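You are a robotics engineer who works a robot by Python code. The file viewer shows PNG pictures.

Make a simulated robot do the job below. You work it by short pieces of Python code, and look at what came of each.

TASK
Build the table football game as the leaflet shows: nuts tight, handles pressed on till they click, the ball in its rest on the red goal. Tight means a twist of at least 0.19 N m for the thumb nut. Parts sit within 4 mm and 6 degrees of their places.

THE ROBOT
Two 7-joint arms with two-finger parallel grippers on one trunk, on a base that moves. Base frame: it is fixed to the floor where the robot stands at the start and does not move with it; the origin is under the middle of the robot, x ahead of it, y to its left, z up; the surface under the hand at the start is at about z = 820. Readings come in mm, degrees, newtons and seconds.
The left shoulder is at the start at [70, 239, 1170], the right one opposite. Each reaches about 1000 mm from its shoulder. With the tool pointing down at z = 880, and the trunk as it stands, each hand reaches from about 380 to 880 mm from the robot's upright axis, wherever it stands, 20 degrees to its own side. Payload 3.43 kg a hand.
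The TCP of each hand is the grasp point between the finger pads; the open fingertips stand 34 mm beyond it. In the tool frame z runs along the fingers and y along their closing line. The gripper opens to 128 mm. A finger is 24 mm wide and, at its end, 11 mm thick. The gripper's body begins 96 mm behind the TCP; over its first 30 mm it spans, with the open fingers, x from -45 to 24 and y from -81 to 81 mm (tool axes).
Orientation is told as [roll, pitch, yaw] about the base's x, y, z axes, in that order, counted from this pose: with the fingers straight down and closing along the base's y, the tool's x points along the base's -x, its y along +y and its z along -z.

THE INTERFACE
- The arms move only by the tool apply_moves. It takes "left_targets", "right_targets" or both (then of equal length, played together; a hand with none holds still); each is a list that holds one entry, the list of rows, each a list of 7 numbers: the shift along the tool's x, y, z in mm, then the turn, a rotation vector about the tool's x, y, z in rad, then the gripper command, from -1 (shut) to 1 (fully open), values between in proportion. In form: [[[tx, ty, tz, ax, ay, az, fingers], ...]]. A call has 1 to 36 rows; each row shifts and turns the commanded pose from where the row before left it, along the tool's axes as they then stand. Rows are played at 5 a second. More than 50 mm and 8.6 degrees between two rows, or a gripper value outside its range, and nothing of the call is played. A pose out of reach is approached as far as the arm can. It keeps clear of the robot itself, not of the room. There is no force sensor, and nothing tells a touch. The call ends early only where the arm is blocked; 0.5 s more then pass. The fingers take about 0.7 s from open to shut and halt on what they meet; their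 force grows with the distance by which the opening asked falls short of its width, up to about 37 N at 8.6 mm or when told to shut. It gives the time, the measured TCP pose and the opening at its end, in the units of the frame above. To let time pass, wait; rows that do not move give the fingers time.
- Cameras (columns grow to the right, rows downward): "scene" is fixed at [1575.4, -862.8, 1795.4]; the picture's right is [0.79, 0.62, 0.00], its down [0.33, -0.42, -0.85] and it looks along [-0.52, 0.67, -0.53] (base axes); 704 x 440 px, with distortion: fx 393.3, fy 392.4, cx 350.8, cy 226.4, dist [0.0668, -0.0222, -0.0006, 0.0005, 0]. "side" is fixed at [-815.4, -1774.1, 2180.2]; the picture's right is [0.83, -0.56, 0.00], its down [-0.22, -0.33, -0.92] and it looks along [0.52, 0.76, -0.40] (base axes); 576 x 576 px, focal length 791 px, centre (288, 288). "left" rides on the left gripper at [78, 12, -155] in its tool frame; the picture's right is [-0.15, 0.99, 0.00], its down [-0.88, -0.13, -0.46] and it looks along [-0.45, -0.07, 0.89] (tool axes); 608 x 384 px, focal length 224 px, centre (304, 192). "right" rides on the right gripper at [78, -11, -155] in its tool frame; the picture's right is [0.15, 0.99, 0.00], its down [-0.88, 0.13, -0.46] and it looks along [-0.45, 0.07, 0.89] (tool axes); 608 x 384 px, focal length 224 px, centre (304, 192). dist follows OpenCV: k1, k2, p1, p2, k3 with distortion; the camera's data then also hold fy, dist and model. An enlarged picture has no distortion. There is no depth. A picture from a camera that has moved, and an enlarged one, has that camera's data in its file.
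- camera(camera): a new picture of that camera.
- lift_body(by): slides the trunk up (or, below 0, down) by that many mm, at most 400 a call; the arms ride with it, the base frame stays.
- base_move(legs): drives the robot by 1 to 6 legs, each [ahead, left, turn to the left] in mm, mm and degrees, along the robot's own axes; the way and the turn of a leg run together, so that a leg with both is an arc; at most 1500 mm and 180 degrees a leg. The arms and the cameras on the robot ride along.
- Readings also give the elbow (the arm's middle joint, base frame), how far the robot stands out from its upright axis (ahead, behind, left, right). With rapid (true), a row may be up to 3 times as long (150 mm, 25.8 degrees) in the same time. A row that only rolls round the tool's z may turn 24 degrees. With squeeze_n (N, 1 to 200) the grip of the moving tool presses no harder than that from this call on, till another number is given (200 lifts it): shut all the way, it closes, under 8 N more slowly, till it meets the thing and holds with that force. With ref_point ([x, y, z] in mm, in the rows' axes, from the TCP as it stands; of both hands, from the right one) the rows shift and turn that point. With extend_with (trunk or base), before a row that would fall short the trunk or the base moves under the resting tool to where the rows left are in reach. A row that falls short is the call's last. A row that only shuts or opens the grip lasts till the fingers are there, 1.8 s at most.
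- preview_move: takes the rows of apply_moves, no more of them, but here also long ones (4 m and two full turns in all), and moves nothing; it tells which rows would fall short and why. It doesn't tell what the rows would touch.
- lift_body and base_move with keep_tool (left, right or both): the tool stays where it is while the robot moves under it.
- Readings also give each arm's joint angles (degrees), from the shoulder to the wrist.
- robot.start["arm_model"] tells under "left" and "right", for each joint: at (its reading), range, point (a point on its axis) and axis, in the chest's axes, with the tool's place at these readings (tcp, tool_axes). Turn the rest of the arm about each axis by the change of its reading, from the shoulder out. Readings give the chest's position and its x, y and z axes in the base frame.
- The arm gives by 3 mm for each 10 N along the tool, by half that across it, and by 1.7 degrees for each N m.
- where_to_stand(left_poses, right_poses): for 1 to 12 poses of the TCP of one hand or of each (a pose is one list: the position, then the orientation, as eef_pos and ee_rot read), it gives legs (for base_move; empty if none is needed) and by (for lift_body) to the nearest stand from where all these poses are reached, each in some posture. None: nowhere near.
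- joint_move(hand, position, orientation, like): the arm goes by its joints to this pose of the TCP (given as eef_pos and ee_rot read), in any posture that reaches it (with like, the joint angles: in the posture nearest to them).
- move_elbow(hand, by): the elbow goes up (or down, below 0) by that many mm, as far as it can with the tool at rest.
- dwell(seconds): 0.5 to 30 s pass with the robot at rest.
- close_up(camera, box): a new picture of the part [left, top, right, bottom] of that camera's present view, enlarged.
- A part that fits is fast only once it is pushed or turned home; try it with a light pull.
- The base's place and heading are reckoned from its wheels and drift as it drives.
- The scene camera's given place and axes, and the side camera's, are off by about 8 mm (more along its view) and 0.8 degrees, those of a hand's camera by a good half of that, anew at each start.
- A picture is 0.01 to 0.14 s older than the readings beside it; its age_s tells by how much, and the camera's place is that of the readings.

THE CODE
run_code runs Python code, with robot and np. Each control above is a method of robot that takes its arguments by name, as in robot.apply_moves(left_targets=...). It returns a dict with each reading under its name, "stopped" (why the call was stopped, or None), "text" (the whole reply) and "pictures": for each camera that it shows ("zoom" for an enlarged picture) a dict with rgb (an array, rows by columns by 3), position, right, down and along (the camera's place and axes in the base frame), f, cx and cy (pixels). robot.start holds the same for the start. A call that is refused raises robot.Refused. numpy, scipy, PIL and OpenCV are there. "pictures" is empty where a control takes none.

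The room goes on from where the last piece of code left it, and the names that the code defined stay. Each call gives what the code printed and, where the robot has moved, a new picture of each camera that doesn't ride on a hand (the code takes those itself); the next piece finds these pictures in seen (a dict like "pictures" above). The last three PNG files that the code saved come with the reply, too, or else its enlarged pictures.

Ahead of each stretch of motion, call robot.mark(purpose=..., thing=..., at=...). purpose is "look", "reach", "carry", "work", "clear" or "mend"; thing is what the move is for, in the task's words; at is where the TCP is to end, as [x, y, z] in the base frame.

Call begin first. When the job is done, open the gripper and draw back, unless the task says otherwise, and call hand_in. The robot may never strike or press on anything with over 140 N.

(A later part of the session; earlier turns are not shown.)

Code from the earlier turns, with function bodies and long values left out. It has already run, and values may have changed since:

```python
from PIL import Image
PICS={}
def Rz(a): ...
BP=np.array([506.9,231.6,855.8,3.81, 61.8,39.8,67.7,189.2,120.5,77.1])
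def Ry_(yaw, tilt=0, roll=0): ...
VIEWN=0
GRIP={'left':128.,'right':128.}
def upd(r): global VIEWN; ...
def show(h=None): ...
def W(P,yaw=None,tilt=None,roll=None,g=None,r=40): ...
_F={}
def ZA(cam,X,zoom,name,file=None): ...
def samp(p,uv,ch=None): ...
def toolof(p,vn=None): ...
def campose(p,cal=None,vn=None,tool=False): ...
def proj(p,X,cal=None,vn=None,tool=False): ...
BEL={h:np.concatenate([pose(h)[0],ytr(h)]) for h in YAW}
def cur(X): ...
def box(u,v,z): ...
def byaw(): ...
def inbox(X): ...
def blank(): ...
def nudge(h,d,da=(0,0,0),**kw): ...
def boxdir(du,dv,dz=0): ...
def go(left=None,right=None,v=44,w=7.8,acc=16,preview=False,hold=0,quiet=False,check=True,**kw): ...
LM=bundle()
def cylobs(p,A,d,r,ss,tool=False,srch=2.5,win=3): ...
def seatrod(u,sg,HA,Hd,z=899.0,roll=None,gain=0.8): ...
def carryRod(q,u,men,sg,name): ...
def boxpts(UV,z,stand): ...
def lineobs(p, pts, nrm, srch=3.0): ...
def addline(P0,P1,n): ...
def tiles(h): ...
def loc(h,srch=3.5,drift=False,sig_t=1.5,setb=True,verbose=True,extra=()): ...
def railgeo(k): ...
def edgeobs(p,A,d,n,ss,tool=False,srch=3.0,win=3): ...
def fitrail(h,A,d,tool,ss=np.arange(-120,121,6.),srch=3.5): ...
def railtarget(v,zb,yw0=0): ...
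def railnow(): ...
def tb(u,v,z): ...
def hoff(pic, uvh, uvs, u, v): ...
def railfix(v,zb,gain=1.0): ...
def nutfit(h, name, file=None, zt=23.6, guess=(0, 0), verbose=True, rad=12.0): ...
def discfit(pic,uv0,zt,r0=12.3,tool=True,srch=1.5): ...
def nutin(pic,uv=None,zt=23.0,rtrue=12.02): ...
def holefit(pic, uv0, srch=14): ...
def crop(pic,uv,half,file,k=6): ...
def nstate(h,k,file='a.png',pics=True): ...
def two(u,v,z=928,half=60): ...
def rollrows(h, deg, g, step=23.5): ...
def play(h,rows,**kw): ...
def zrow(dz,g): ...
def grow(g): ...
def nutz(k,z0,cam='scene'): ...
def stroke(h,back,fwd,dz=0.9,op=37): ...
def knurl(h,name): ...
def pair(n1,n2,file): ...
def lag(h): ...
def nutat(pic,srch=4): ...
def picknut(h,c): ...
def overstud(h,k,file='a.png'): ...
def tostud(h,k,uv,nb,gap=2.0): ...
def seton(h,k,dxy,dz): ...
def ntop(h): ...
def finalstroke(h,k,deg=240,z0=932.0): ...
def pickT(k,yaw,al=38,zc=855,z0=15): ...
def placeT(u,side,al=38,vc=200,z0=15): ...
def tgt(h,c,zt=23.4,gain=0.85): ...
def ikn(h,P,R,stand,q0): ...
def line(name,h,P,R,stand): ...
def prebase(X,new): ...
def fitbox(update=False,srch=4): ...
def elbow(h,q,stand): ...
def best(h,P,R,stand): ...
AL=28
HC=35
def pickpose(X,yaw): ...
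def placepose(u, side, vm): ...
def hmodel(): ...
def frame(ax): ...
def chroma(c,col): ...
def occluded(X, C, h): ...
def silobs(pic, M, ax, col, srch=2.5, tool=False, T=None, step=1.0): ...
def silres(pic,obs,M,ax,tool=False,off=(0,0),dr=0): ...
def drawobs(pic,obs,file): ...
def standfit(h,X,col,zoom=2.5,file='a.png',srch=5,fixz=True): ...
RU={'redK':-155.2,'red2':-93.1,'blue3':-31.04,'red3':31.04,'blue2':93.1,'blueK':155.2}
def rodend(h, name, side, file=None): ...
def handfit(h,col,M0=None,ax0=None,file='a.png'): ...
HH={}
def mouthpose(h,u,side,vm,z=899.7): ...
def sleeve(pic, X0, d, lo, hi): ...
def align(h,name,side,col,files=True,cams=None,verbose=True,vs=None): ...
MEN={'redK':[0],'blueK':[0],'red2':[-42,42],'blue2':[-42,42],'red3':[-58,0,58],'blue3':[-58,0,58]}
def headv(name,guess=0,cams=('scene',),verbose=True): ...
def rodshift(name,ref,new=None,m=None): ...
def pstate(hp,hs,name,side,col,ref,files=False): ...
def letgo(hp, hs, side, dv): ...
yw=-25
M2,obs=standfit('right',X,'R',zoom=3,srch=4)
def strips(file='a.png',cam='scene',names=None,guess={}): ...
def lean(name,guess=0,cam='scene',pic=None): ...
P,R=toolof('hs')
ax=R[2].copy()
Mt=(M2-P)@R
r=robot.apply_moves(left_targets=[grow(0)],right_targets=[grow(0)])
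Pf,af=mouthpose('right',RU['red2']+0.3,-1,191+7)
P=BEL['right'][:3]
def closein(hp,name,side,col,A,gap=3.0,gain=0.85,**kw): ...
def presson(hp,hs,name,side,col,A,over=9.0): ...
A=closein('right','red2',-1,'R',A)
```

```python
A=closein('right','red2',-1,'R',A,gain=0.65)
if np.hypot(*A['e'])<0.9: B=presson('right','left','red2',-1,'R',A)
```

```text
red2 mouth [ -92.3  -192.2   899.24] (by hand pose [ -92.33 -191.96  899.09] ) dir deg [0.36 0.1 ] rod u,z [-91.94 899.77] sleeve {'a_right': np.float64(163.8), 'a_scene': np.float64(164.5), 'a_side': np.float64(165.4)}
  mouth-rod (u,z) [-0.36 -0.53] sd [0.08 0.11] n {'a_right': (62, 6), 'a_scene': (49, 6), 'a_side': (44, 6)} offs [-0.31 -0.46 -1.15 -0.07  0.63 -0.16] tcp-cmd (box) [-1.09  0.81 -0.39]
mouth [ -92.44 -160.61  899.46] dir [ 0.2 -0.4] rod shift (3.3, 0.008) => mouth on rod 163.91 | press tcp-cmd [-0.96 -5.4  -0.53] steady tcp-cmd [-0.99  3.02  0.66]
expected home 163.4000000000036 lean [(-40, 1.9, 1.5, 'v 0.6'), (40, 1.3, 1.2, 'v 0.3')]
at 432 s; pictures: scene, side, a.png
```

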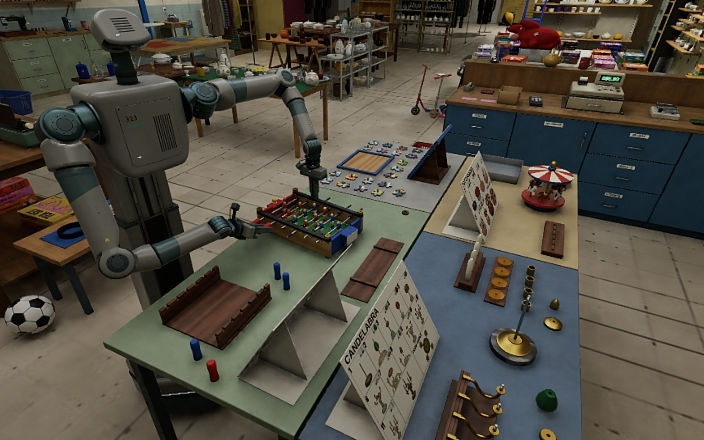

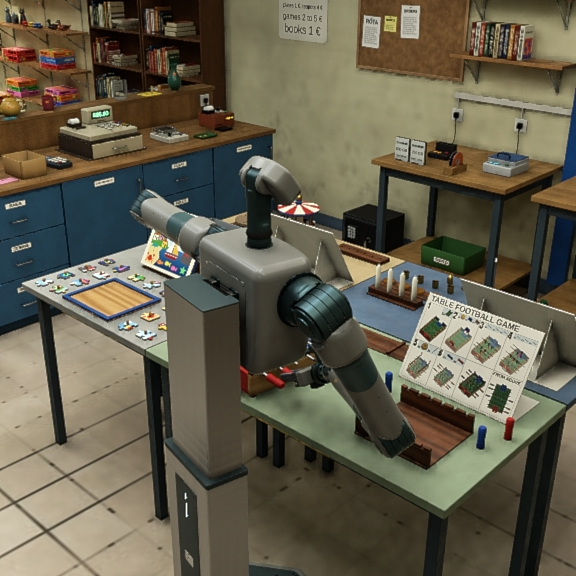

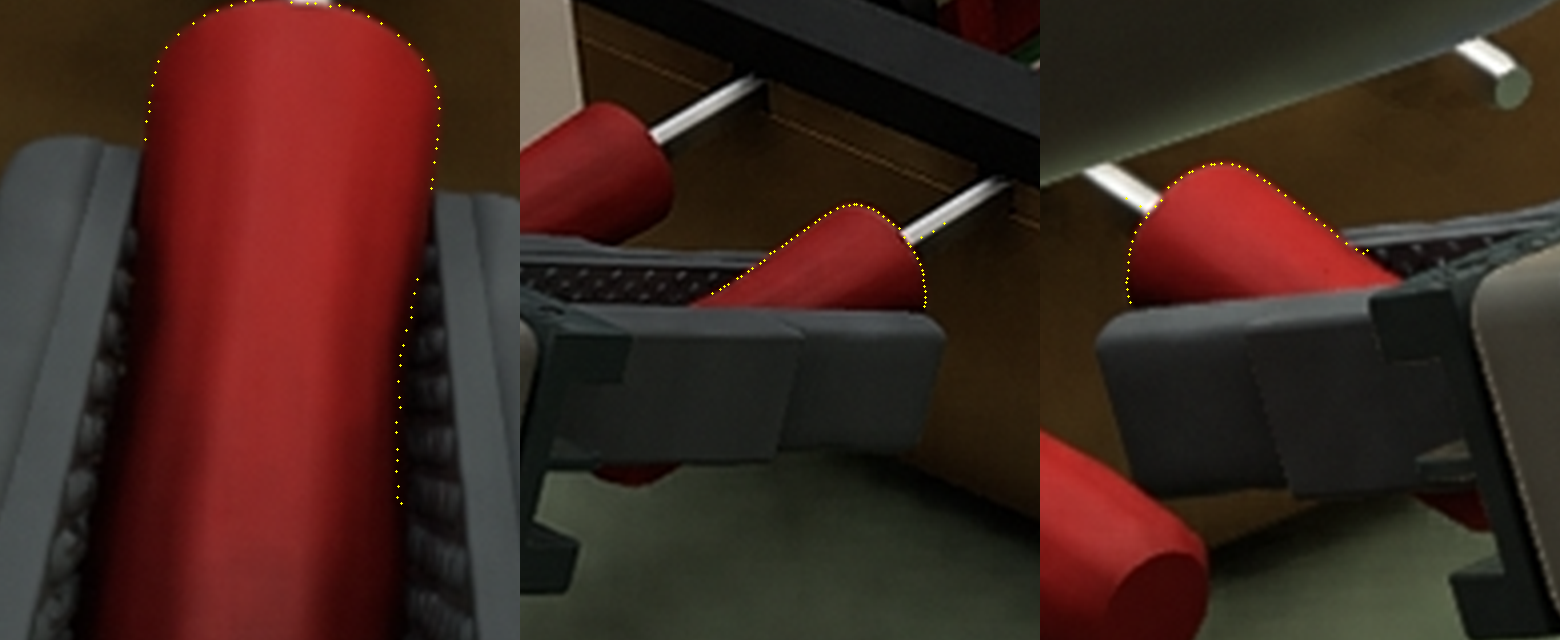

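```python
def pulltest(hp,hs,name,side,col,B,back=13.5):
    go(**{hp:[W(BEL[hp][:3]+boxdir(0,side*back,0.3))]},v=5,acc=3,quiet=True)
    C=pstate(hp,hs,name,side,col,'ref',True); d=side*((C['m'][1]-C['sh'])-(B['m'][1]-B['sh'])); print('came off by %.2f'%d,'lean',lean(name,C['sh'])); return C,d
C,d=pulltest('right','left','red2',-1,'R',B)
assert d<0.7 and C['sh']<-0.4
dv=(-161.1)-(B['m'][1]-B['sh']); print('centre by',dv)
go(right=[W(BEL['right'][:3]+boxdir(0,4.5+dv,0))],left=[W(BEL['left'][:3]+boxdir(0,dv,0))],v=3,acc=3,quiet=True)
D=pstate('right','left','red2',-1,'R','ref'); print(lean('red2'))
robot.mark(purpose='clear',thing='red handle',at=[float(x) for x in BEL['right'][:3]])
play('left',grow(24)); print('left open',lean('red2'))
play('right',grow(44)); print('right open',lean('red2')); strips('b.png')
```

```text
mouth [ -92.46 -165.12  900.57] dir [ 0.2 -0.3] rod shift (-0.7, 0.0083) => mouth on rod 164.42 | press tcp-cmd [-0.93  3.51  0.75] steady tcp-cmd [-0.95 -1.16 -0.06]
came off by 0.51 lean [(-40, 1.2, 1.7, 'v -3.7'), (40, 1.9, 2.0, 'v -4.1')]
centre by 2.813277351353122
mouth [ -92.37 -161.57  900.16] dir [ 0.2 -0.3] rod shift (2.5, 0.006) => mouth on rod 164.07 | press tcp-cmd [-1.01 -0.11  0.35] steady tcp-cmd [-1.01 -0.44 -0.2 ]
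[(-40, 1.4, 1.7, 'v -0.3'), (40, 1.7, 1.8, 'v -0.7')]
left open [(-40, 2.9, 3.1, 'v 1.0'), (40, 1.8, 2.0, 'v 0.6')]
right open [(-40, 6.2, 6.8, 'v 1.2'), (40, 6.1, 5.8, 'v 0.7')]
redK nu 0.72 nv 0.70
red2 nu 0.75 nv 0.67
blue3 nu 0.75 nv 0.66
red3 nu 0.77 nv 0.63
blue2 nu 0.80 nv 0.60
blueK nu 0.81 nv 0.58
at 436 s; pictures: scene, side, a.png, b.png
```

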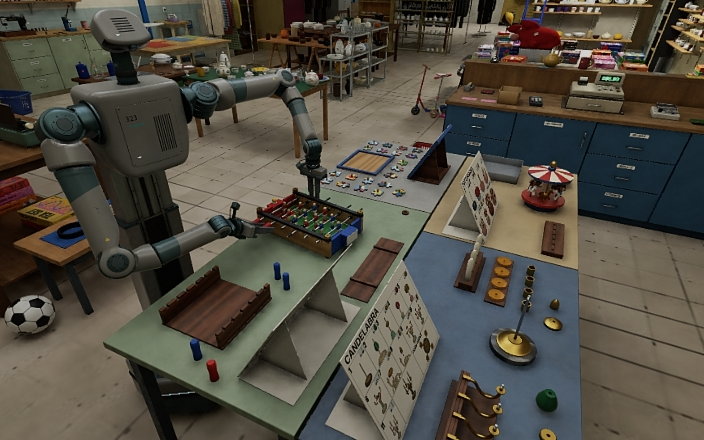

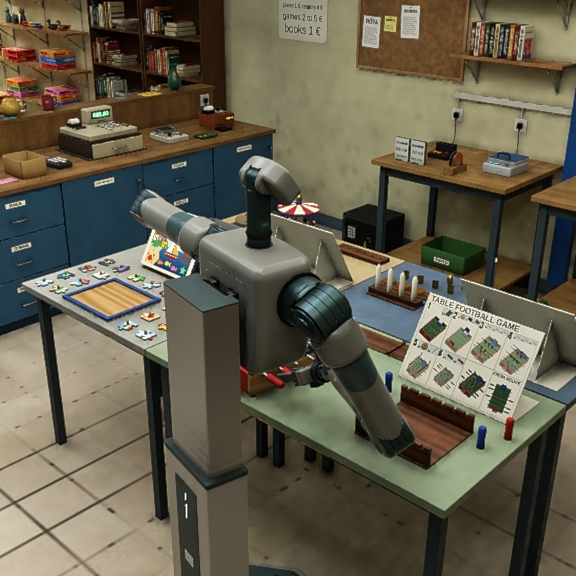

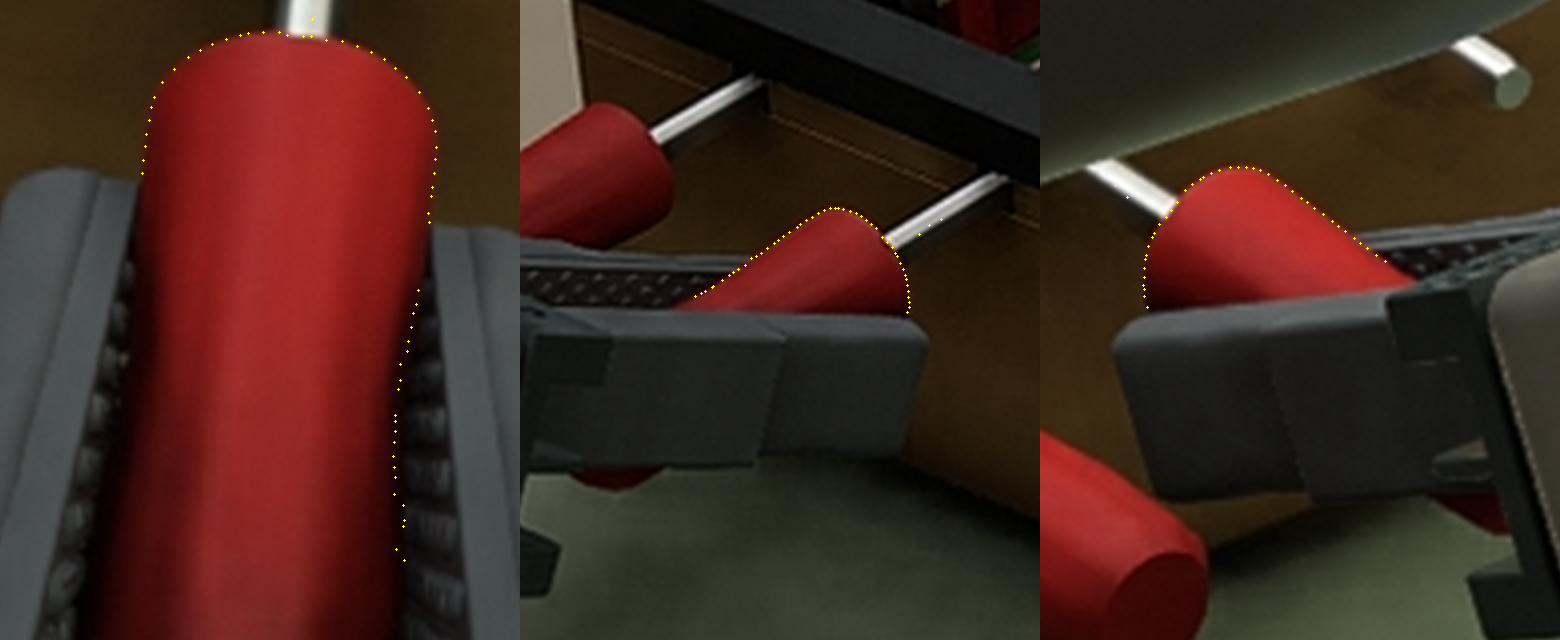

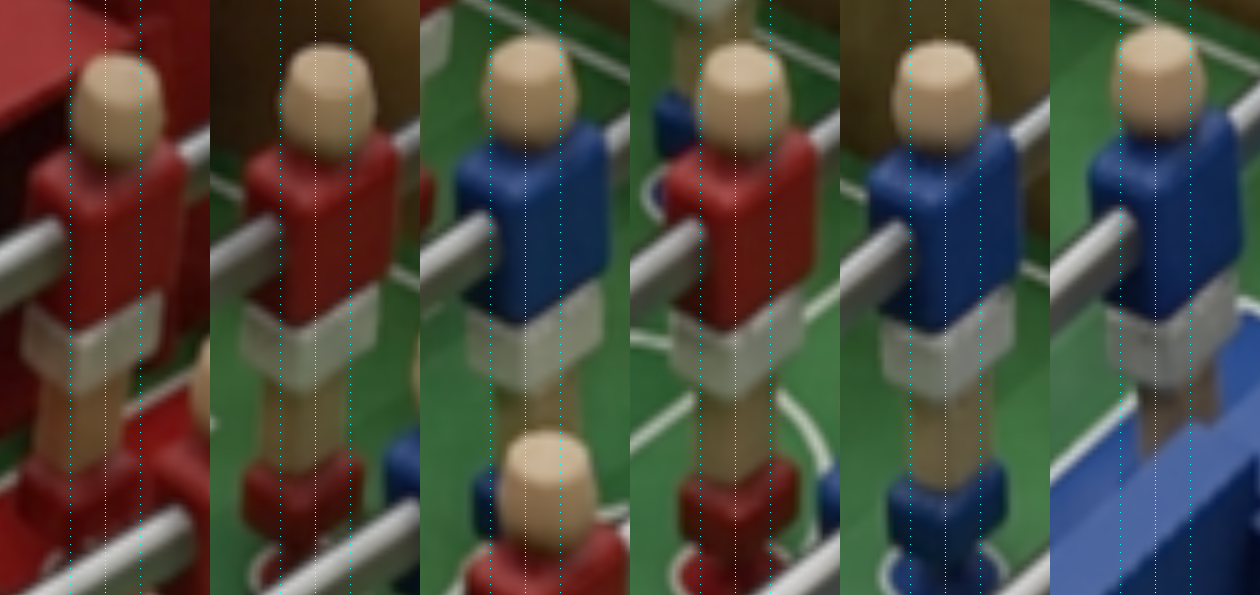

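```python
def meanlean(name,guess=0):
    o=lean(name,guess); return float(np.median([q[1] for q in o]+[q[2] for q in o])),float(np.median([float(q[3][2:]) for q in o]))
def turnrod(h,name,side,deg,dv=0,dz=-0.6):
    # side: the side of the box on which hand h holds the plain end; deg>0 leans the heads toward +u
    b=BEL[h]; r=20.3; a0=b[5]*side; a1=a0+deg
    d=boxdir(r*(np.sin(np.radians(a1))-np.sin(np.radians(a0))),dv,r*(np.cos(np.radians(a1))-np.cos(np.radians(a0)))+dz)
    go(**{h:[W(b[:3]+d,b[3],b[4],a1*side)]},v=3,w=2.5,acc=3,quiet=True)
robot.mark(purpose='mend',thing='red rod',at=[float(x) for x in BEL['left'][:3]])
play('left',grow(0)); l,v=meanlean('red2'); print('gripped',l,v)
turnrod('left','red2',1,-l,dv=-0.6*v); print('turned',meanlean('red2')); loc('left',setb=False)
play('left',grow(24)); print('open',lean('red2'))
```

```text
gripped 5.25 0.6000000000000001
turned (-0.04999999999999999, 0.35)
left loc n 109 inl 109 fix [ 0.52 -0.38 -0.74  0.05  0.01  0.17] sd [0.09 0.09 0.17] drift [ 0.54 -1.45 -0.16] actual-cmd [-0.89  0.26  0.8   0.31  0.07 -0.08]
open [(-40, 0.1, 1.2, 'v 0.8'), (40, -1.1, -0.2, 'v 0.1')]
at 439 s; pictures: scene, side, 1358_zoom.png, 1359_zoom.png, 1361_zoom.png
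```

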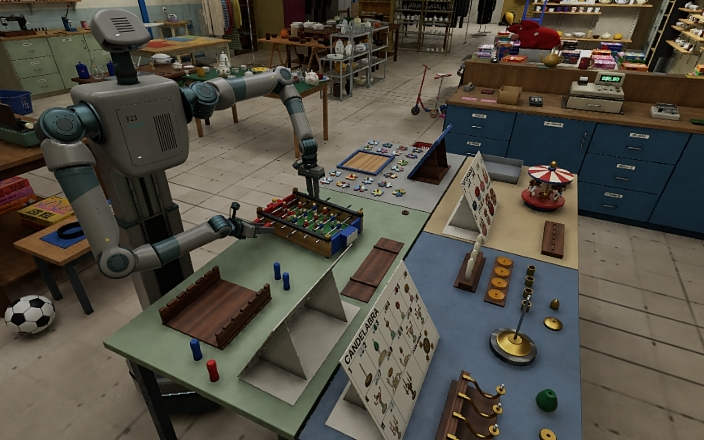

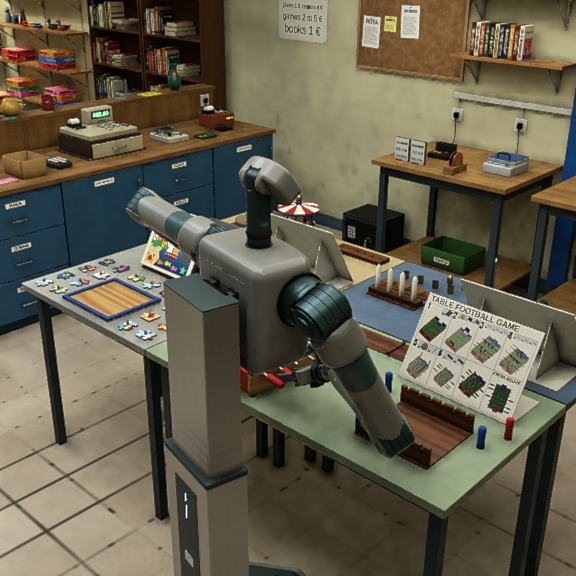

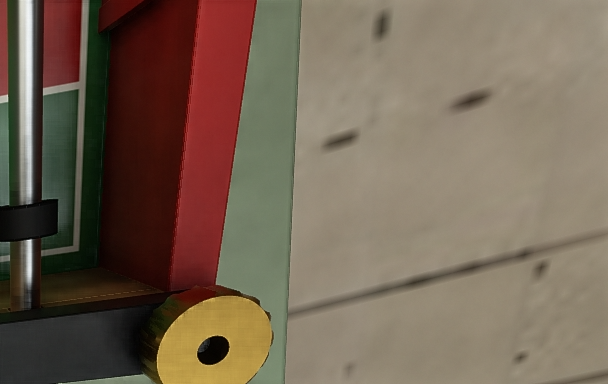

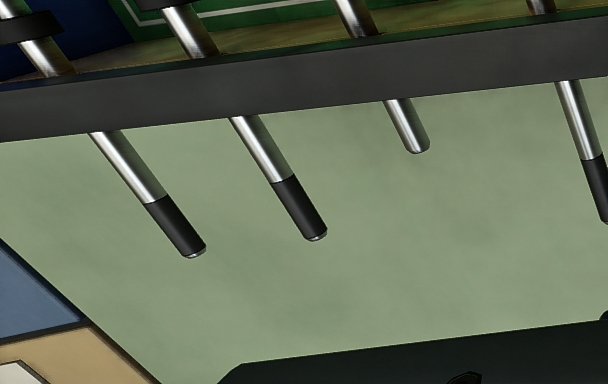

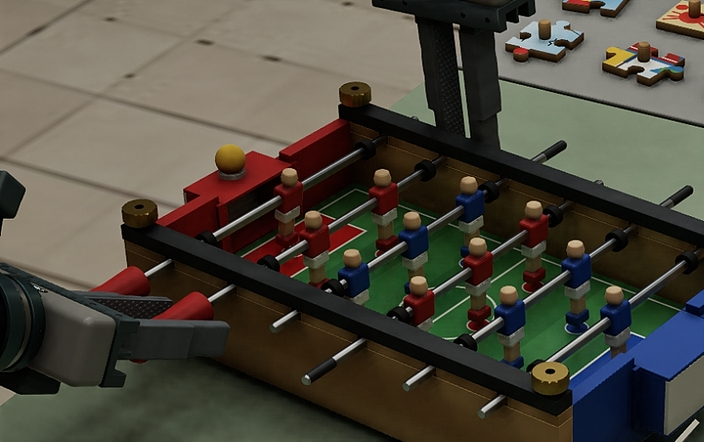

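```python
def topick(h,key,yw,zmid=975):
    X=cur(LM[key]); Pp=pickpose(X,yw); zt=Ry_(yw,AL)[:,2]; P=BEL[h][:3]; zc=Ry_(*BEL[h][3:6])[:,2]; a=P-zc*45; a[2]=zmid-15; b=Pp-zt*95; b[2]=zmid
    return [W(a,r=35),W(b,yw,AL,0,g=50,r=50),W(Pp,yw,AL,0)],X,Pp
def tosteady(h,name,side,roll=0,du=0.6,up=38):
    PL=BEL[h][:3]; S=box(RU[name]+du+20.3*np.sin(np.radians(roll)),side*147,920); yw=byaw()+90*side
    return [W(PL+[0,0,up],r=14),W(S+[0,0,up],yw,0,roll*side,r=14),W(S,yw,0,roll*side,g=24)]
pr,X,Pp=topick('right','hR3',5)
robot.mark(purpose='reach',thing='red handle',at=[float(x) for x in Pp])
go(left=tosteady('left','redK',1,4.5,du=0.3),right=pr)
M2,obs=standfit('right',X,'R',zoom=3,srch=5); P,R=toolof('hs'); print('crossing in tool',(M2+[0,0,HC]-P)@R)
uu,ve,T=rodend('left','redK',1,'b.png'); print('grip point',inbox(toolof('ls')[0]+toolof('ls')[1][:,2]*20.3),lean('redK'),lean('red2'))
```

```text
left n 24 err [-1.66 -0.62  0.5 ] [-0.2  0.3  0.1]
left [348.4 368.6 920.5] [93.6  0.3  4.6] w 23.9 q [48.5, 98.2, -97.9, 115.7, -107.6, 48.1, -62.3]
t 443.9 stopped None base [99.4, -231.6, -0.3] chest z 1391.8
right n 24 err [-1.35 -0.08  0.34] [0.2 0.1 0.1]
right [ 830.6 -518.9  862.1] [ 5.2 28.1  0.1] w 49.0 q [63.8, 39.2, -97.0, 78.5, -132.1, 43.7, -125.4]
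t 443.9 stopped None base [99.4, -231.6, -0.3] chest z 1391.8
standing at [ 835.3  -517.46  818.35] n 166 rms 0.11 sd [0.1  0.02 0.07]
crossing in tool [-0.32  1.16  9.88]
redK u [-154.95 -154.9  -154.9  -154.9 ] far edge v 156.3 tcp in box [-154.98  146.41  920.77]
grip point [-156.61  146.51  900.54] [(0, 8.3, 9.2, 'v 0.2')] [(-40, 0.1, 1.1, 'v 0.7'), (40, -1.1, -0.3, 'v 0.0')]
at 444 s; pictures: scene, side, a.png, b.png
```

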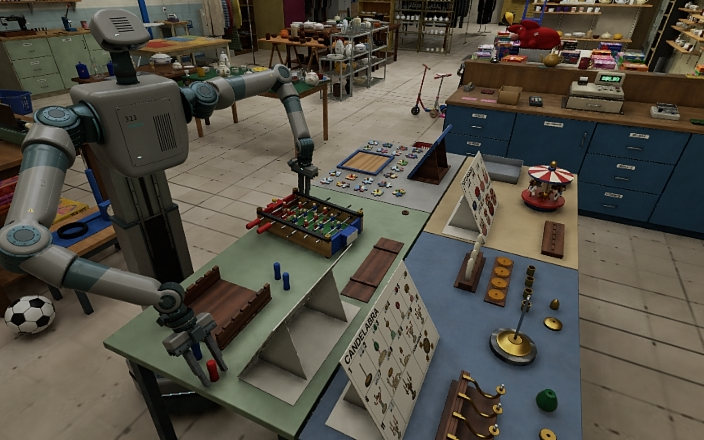

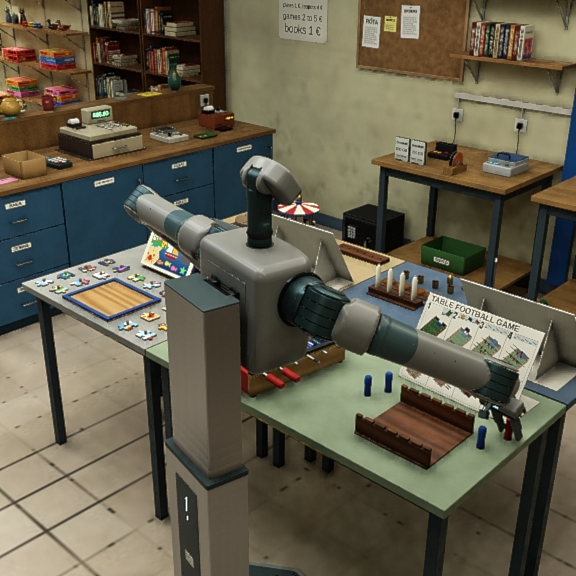

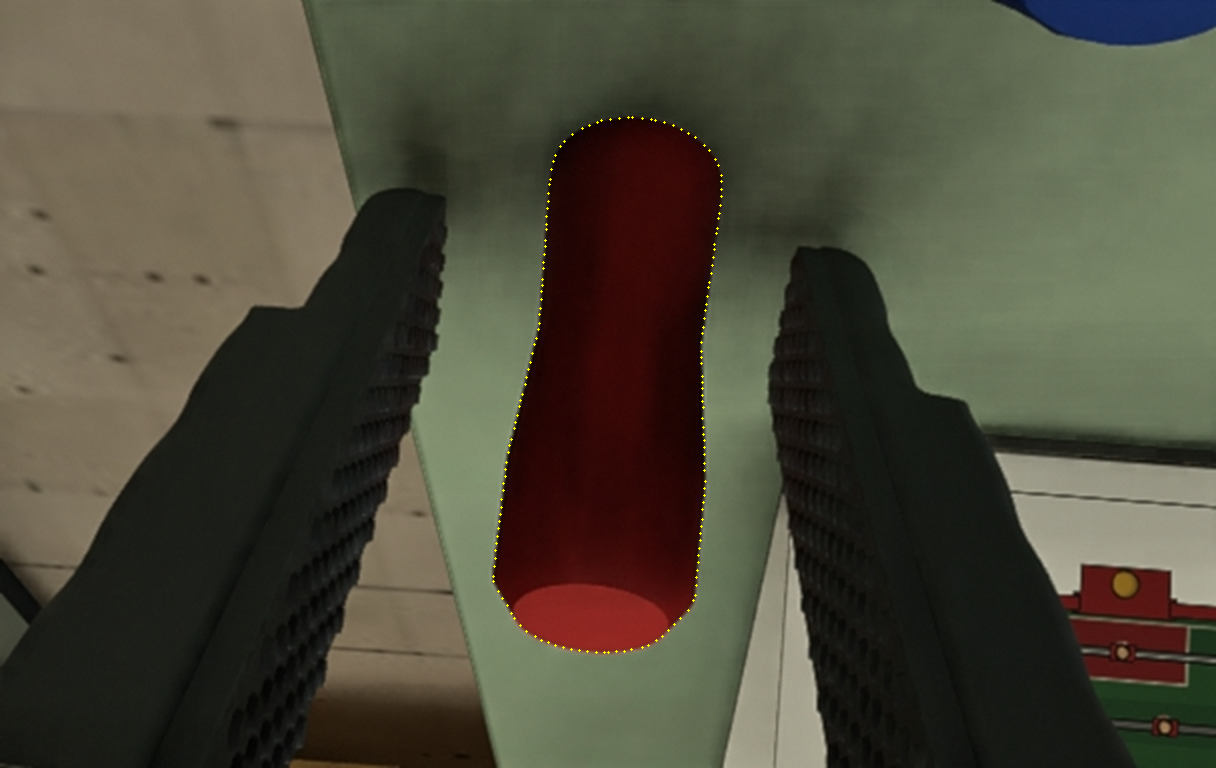

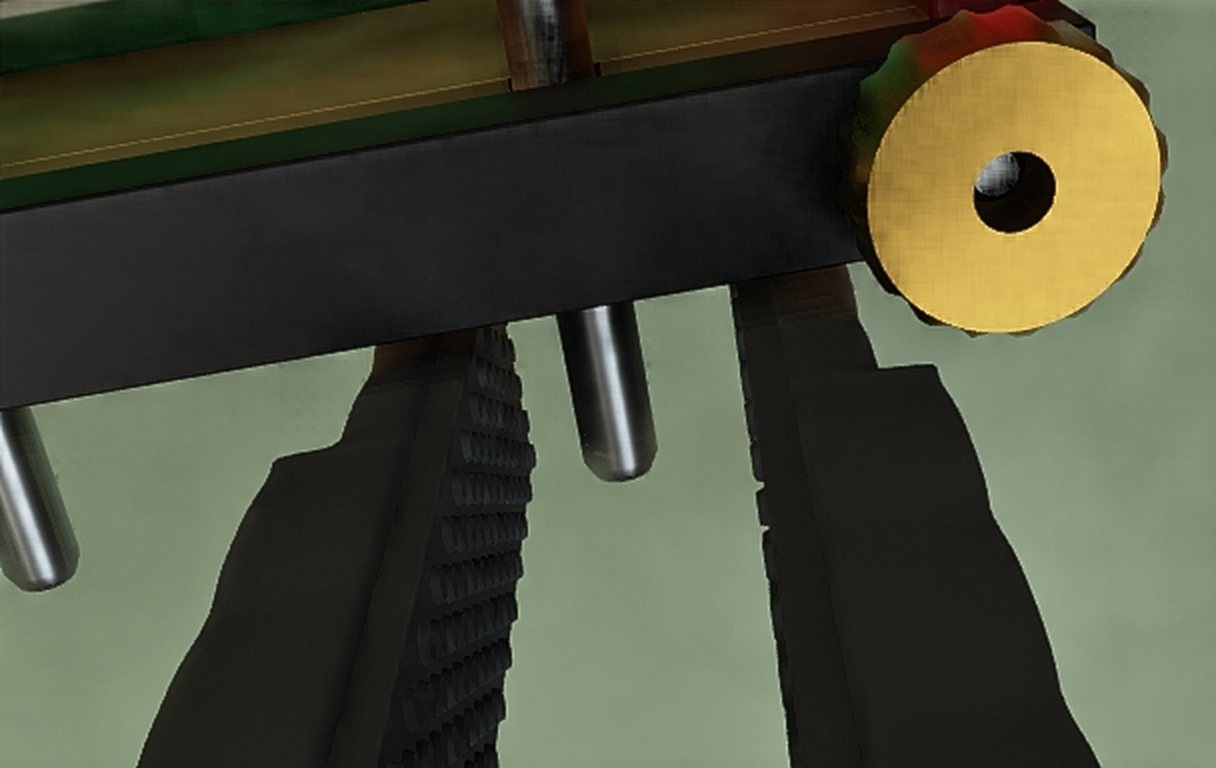

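```python
P,R=toolof('hs'); ax=R[2].copy(); ax[1]=0; Mt=(M2-P)@R; Mt[1]=0; HH['right']=(Mt,ax/np.linalg.norm(ax)); print(HH['right'])
robot.mark(purpose='mend',thing='red rod',at=[float(x) for x in BEL['left'][:3]])
nudge('left',boxdir(1.1,0,0))
r=robot.apply_moves(left_targets=[grow(0)],right_targets=[grow(0)]); upd(r); GRIP['left']=GRIP['right']=0; show()
l,v=meanlean('redK'); print('gripped',l,v)
turnrod('left','redK',1,-l,dv=0,dz=-0.8); print('turned',meanlean('redK')); loc('left',setb=False)
play('left',grow(24)); print('open',lean('redK')); fitbox(); strips('a.png')
```

```text
(array([16.11,  0.  , 40.78]), array([-0.47,  0.  , -0.88]))
left [349.6 370.3 919.9] [93.7  0.3  4.6] w 7.0 q [48.6, 98.2, -97.8, 115.5, -107.2, 48.1, -62.6]
right [ 831.2 -519.1  861.3] [ 5.2 27.8 -0.1] w 23.5 q [63.9, 39.1, -97.1, 78.3, -131.9, 43.8, -125.5]
t 445.5 stopped None base [99.4, -231.6, -0.3] chest z 1391.8
gripped 7.35 -0.5
turned (1.2999999999999998, -1.1)
left loc n 81 inl 81 fix [-0.42 -1.23  0.56  0.01  0.    0.04] sd [0.1  0.12 0.25] drift [ 0.54 -1.45 -0.16] actual-cmd [-1.88 -0.75  1.86  0.12  0.24 -0.05]
open [(0, 9.3, 9.4, 'v -1.3')]
box moved (u,v,deg) [-0.16 -0.02  0.01] n 143 inl 136 rms 0.17
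redK nu 0.72 nv 0.70
red2 nu 0.75 nv 0.67
blue3 nu 0.75 nv 0.66
red3 nu 0.77 nv 0.63
blue2 nu 0.80 nv 0.60
blueK nu 0.81 nv 0.58
at 447 s; pictures: scene, side, a.png
```

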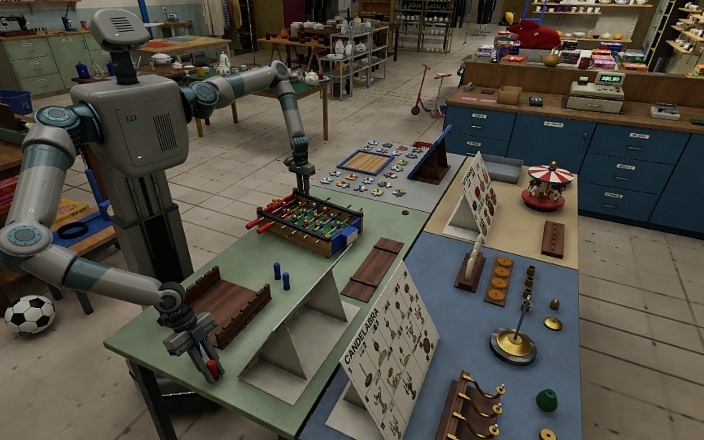

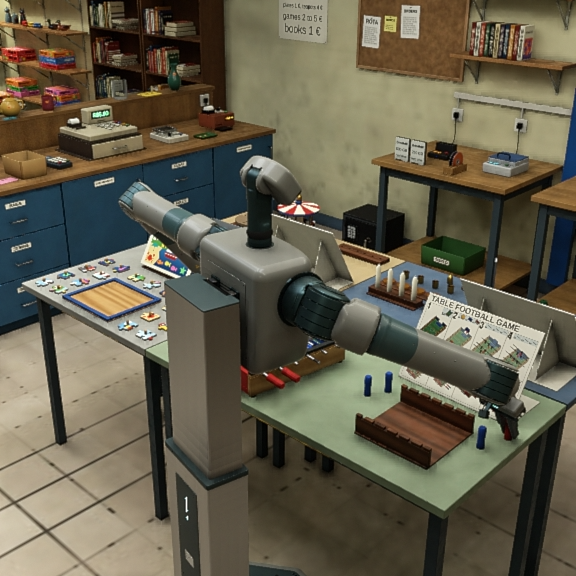

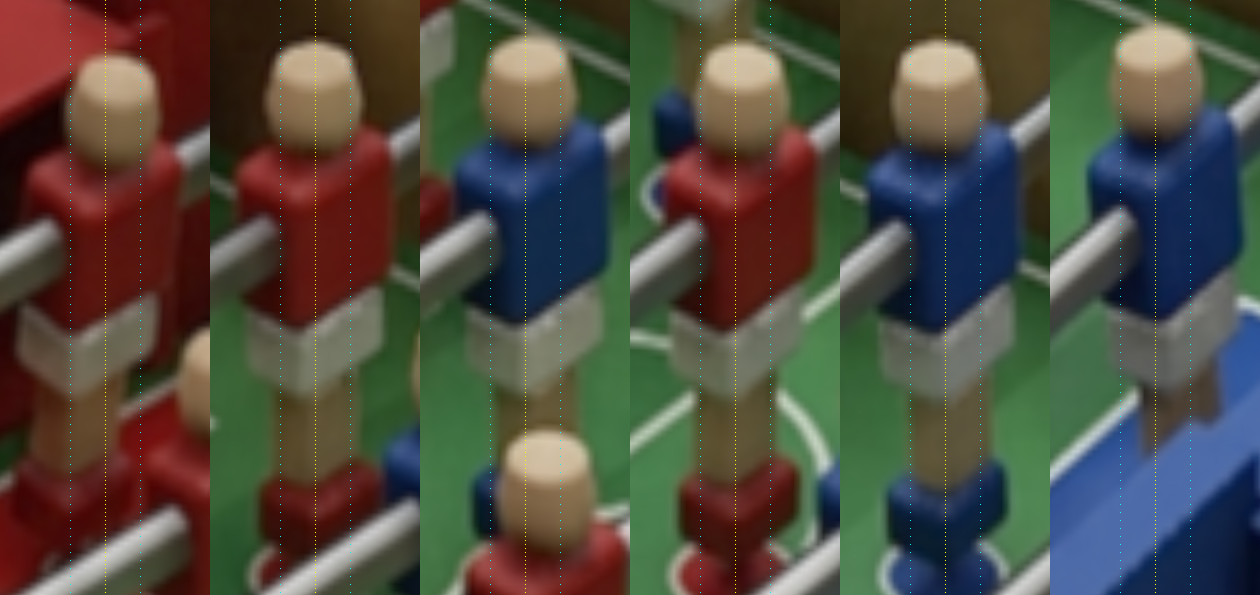

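```python
uu,ve,T=rodend('left','redK',1,'b.png'); P,R=toolof('ls'); print('grip point',inbox(P+R[:,2]*20.3),'cmd',inbox(BEL['left'][:3]+Ry_(*BEL['left'][3:6])[:,2]*20.3),BEL['left'])
for i in range(2): print(lean('redK'))
ZA('left',box(-155,112,903),6,'t','a.png')
```

```text
redK u [-155. -155. -155. -155.] far edge v 155.7 tcp in box [-157.18  146.59  919.89]
grip point [-156.18  146.63  899.61] cmd [-153.8   147.    898.96] [348.56 369.12 919.24  93.8   -0.    -2.85]
[(0, 9.3, 9.5, 'v -1.2')]
[(0, 9.3, 9.5, 'v -1.2')]
at 447 s; pictures: b.png, a.png
```

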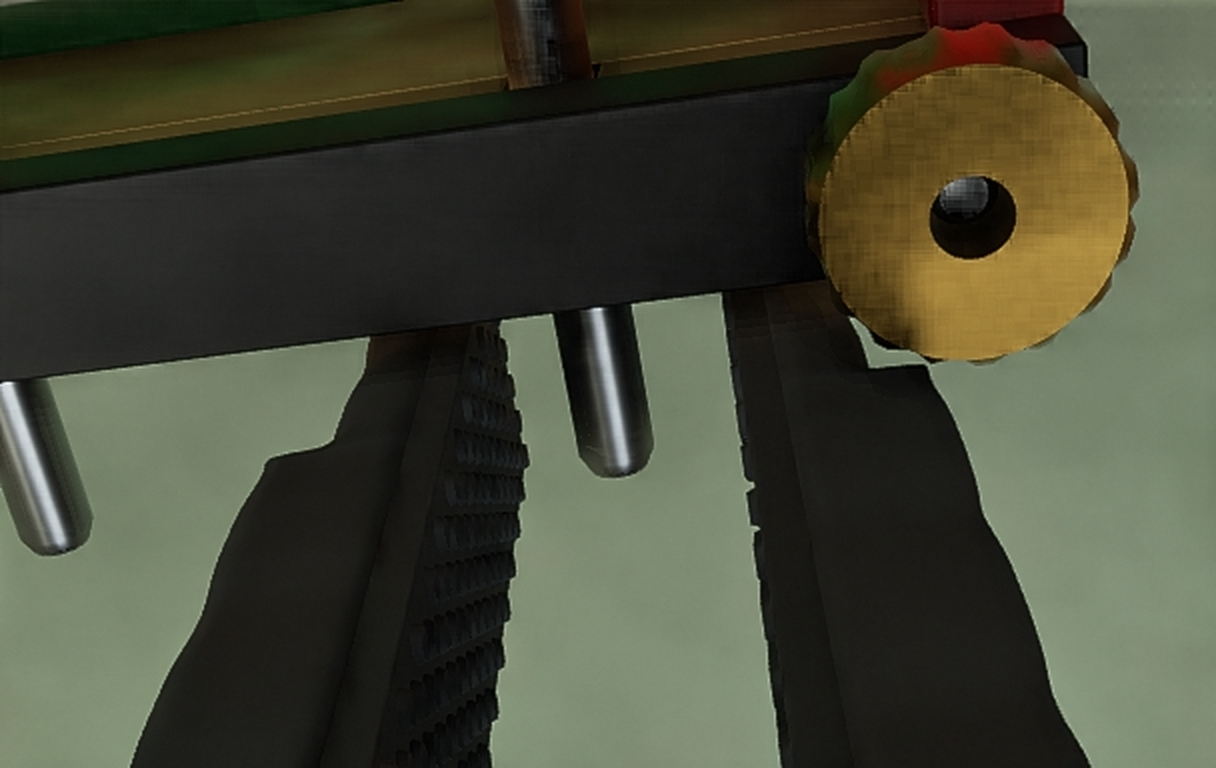

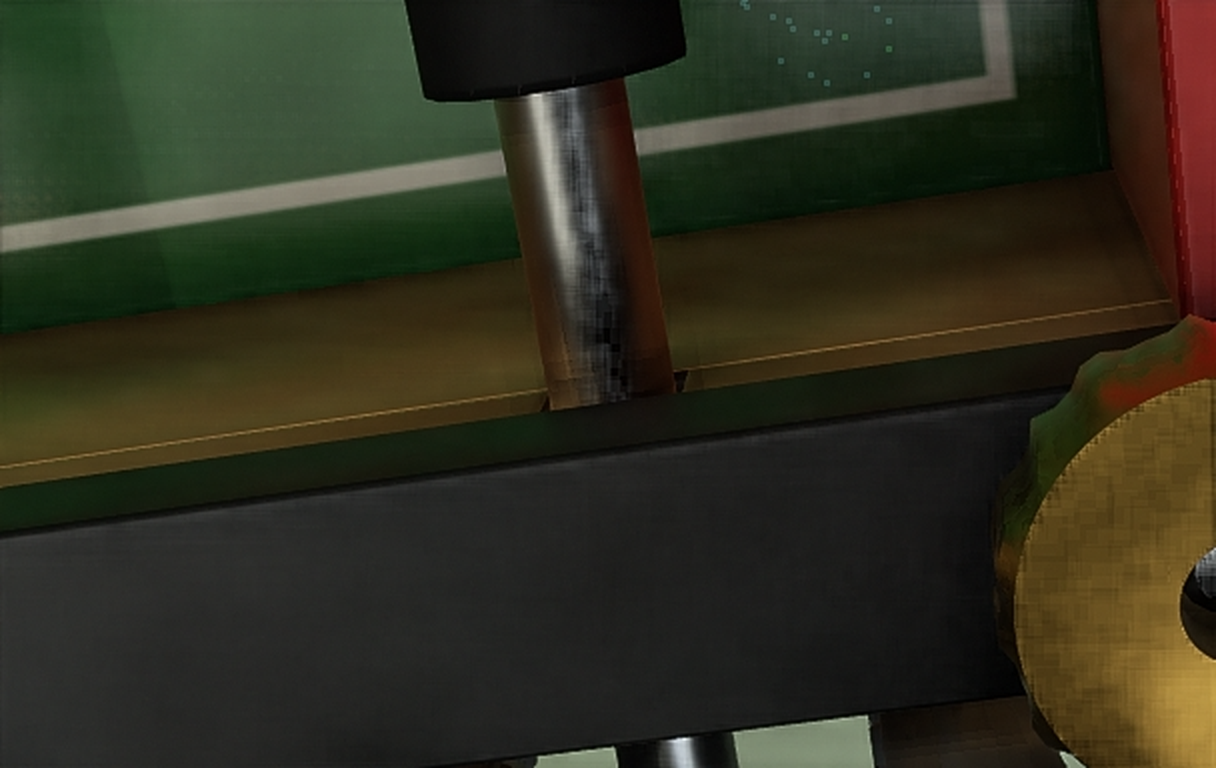

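```python
def gp(h):
    loc(h,setb=False,verbose=False); P,R=toolof(_F[(h,VIEWN)]); a=inbox(P+R[:,2]*20.3); c=inbox(BEL[h][:3]+Ry_(*BEL[h][3:6])[:,2]*20.3); return a.round(2),(a-c).round(2)
turnrod('left','redK',1,8.5,dv=0.3,dz=0); a,e=gp('left'); print('open',a,e)
if abs(a[0]+155.0)>0.8: nudge('left',boxdir(0.6*(-155.0-a[0]),0,0)); print(gp('left'))
play('left',grow(0)); l,v=meanlean('redK'); print('gripped',l,v,gp('left'))
b=BEL['left']; d=boxdir(20.3*(np.sin(np.radians(b[5]-l))-np.sin(np.radians(b[5])))+0.6,0.6,0.1)
go(left=[W(b[:3]+d,b[3],b[4],b[5]-l)],v=3,w=2.5,acc=3,quiet=True); print('turned',meanlean('redK'),gp('left'))
Image.new('RGB',(8,8)).save('a.png')
```

```text
open [-155.93  146.34  899.02] [-2.13 -0.96  0.05]
(array([-155.74,  146.49,  898.9 ]), array([-2.5 , -0.81, -0.06]))
gripped 9.4 -1.2 (array([-155.08,  146.34,  899.17]), array([-1.84, -0.96,  0.21]))
turned (0.25, -0.1) (array([-154.51,  146.9 ,  898.86]), array([-1.86, -1.  , -0.14]))
at 451 s; pictures: scene, side, a.png
```

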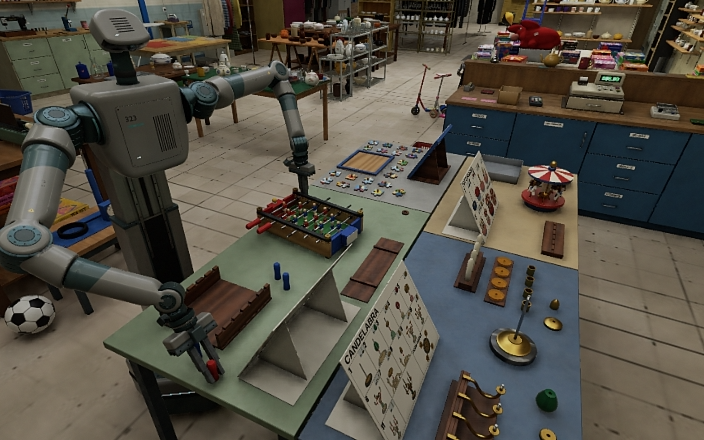

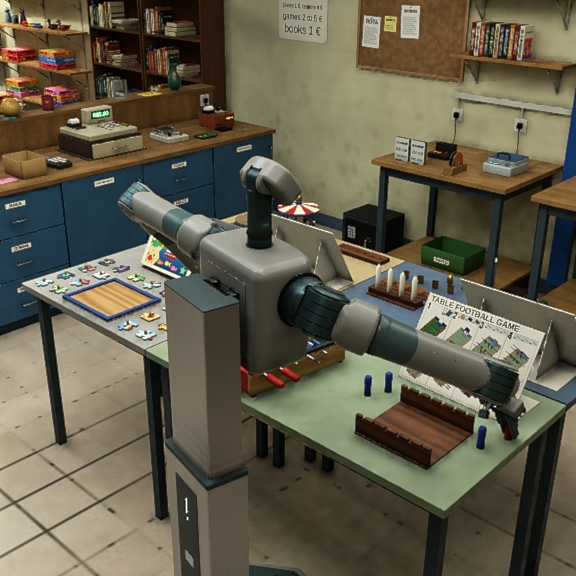

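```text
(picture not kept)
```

```python
play('left',grow(24)); l,v=meanlean('redK'); print('open',l,v)
assert abs(l)<3.6
Pf,af=mouthpose('right',RU['red3']+0.6,-1,187.2+6.5); P=BEL['right'][:3]
robot.mark(purpose='carry',thing='red handle',at=[float(x) for x in Pf])
pr=[W(P+[-12,0,125],2,AL-5,0,r=50),W(Pf+boxdir(15,-110,70),af[0]+8,af[1]+12,0,r=60),W(Pf+boxdir(0,-35,6),*af,r=20),W(Pf,*af)]
go(right=pr,left=tosteady('left','red3',1,0,du=1.3))
uu,ve,T=rodend('left','red3',1); print(lean('redK'),lean('red3'))
ZA('scene',tb(RU['red3'],0,915),6,'ref'); MEN.update({'red3':[-68.2,0,68.2],'blue3':[-68.2,0,68.2]})
A=align('right','red3',-1,'R')
```

```text
open 1.25 0.0
left n 23 err [-0.9  -1.62 -1.5 ] [ 0. -0.  0.]
left [534.4 379.9 918.5] [93.8 -0.   0. ] w 23.5 q [51.8, 81.8, -84.0, 95.9, -99.7, 58.9, -69.5]
t 457.0 stopped None base [99.4, -231.6, -0.3] chest z 1390.8
right n 23 err [-0.07  0.95  0.18] [-0.2  -0.09 -0.3 ]
right [560.   -1.  904.8] [-86.4 -62.1  -0.3] w 23.4 q [39.3, 11.1, -78.4, 86.3, -99.9, 32.0, -45.7]
t 457.0 stopped None base [99.4, -231.6, -0.3] chest z 1390.8
red3 u [31.64 31.64 31.59 31.64] far edge v 157.3 tcp in box [ 31.2  146.15 919.14]
[(0, 0.7, 1.8, 'v 0.0')] [(0, 2.0, 1.3, 'v 0.9'), (65, 1.4, 2.0, 'v 4.2')]
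red3 mouth [  31.99 -193.54  900.16] (by hand pose [  31.93 -193.89  899.82] ) dir deg [ 0.14 -0.1 ] rod u,z [ 32.08 899.66] sleeve {'a_right': np.float64(161.5), 'a_scene': np.float64(161.4), 'a_side': np.float64(161.9)}
  mouth-rod (u,z) [-0.09  0.5 ] sd [0.07 0.1 ] n {'a_right': (68, 7), 'a_scene': (51, 7), 'a_side': (46, 8)} offs [-0.23 -0.02 -1.07 -0.05  0.43 -0.38] tcp-cmd (box) [ 0.36 -0.2   0.03]
at 457 s; pictures: scene, side, a.png
```

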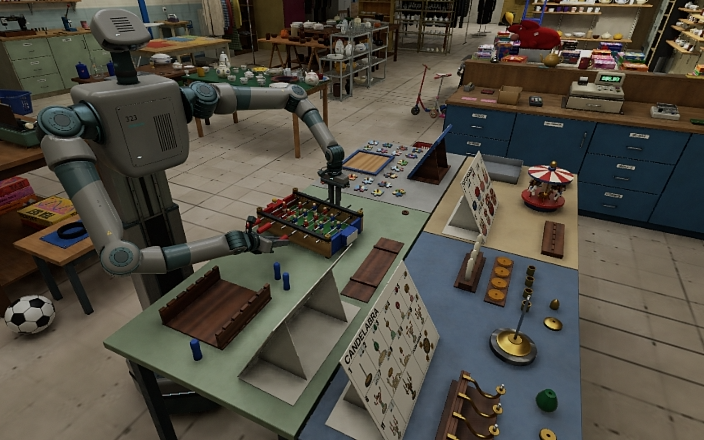

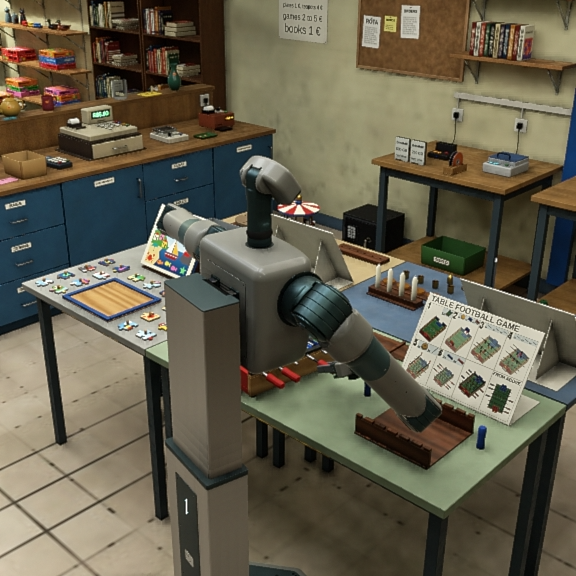

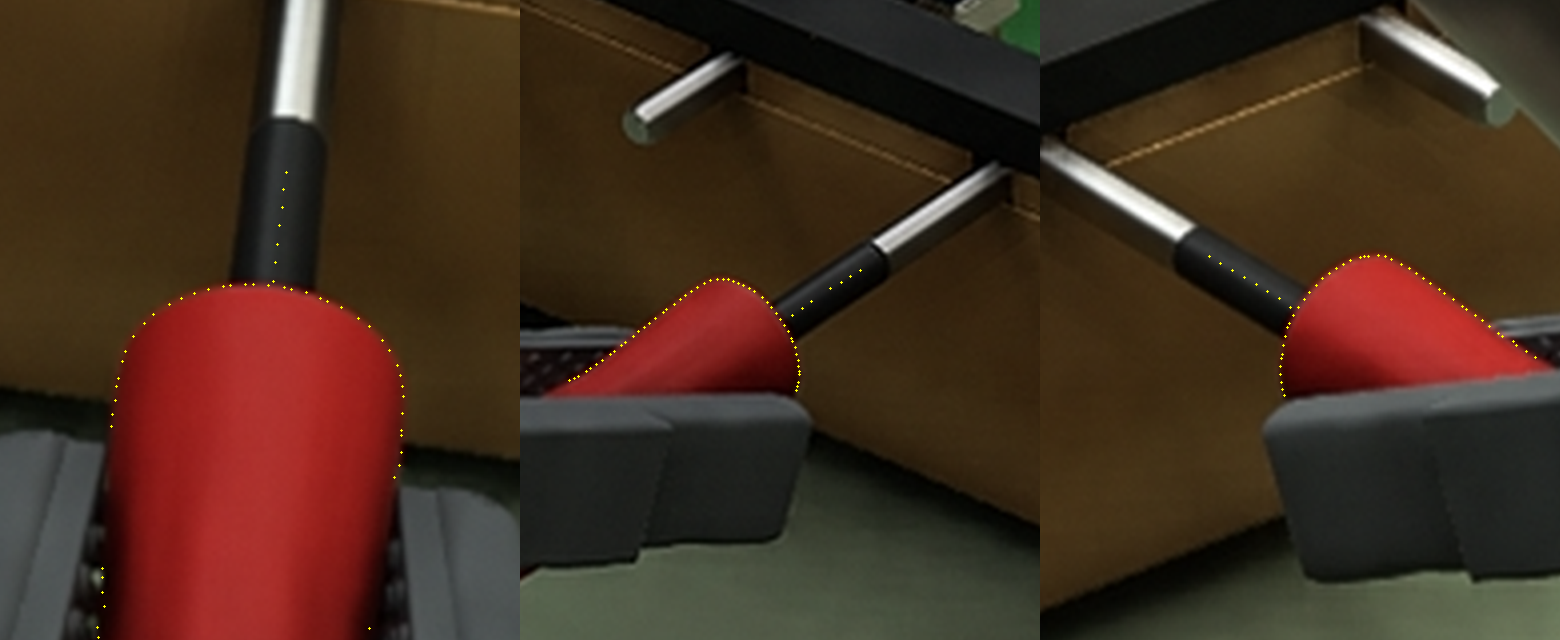

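```python
robot.mark(purpose='reach',thing='red rod',at=[float(x) for x in BEL['left'][:3]]); play('left',grow(0)); print(meanlean('red3'),gp('left'))
B=presson('right','left','red3',-1,'R',A)
assert abs(-(B['m'][1]-B['sh'])-(A['sleeve']-0.6))<1.2
C,d=pulltest('right','left','red3',-1,'R',B)
```

```text
(1.45, 1.6500000000000001) (array([ 30.74, 146.27, 898.35]), array([-1.6 , -0.73, -1.35]))
mouth [  31.69 -156.03  899.59] dir [ 0.2 -0.3] rod shift (4.5, 0.0152) => mouth on rod 160.53 | press tcp-cmd [ 0.31 -3.99 -0.09] steady tcp-cmd [-1.74  3.84 -1.26]
expected home 161.10000000000306 lean [(0, 2.2, 2.4, 'v 4.7'), (65, 2.5, 2.6, 'v 7.6')]
mouth [  31.07 -161.87  899.55] dir [ 0.  -0.4] rod shift (-1.2, 0.0054) => mouth on rod 160.67 | press tcp-cmd [-0.59  3.59 -0.59] steady tcp-cmd [-0.88 -1.92 -1.38]
came off by 0.14 lean [(0, 2.0, 0.9, 'v -0.3'), (65, 1.6, 2.6, 'v 2.9')]
at 462 s; pictures: scene, side, a.png
```

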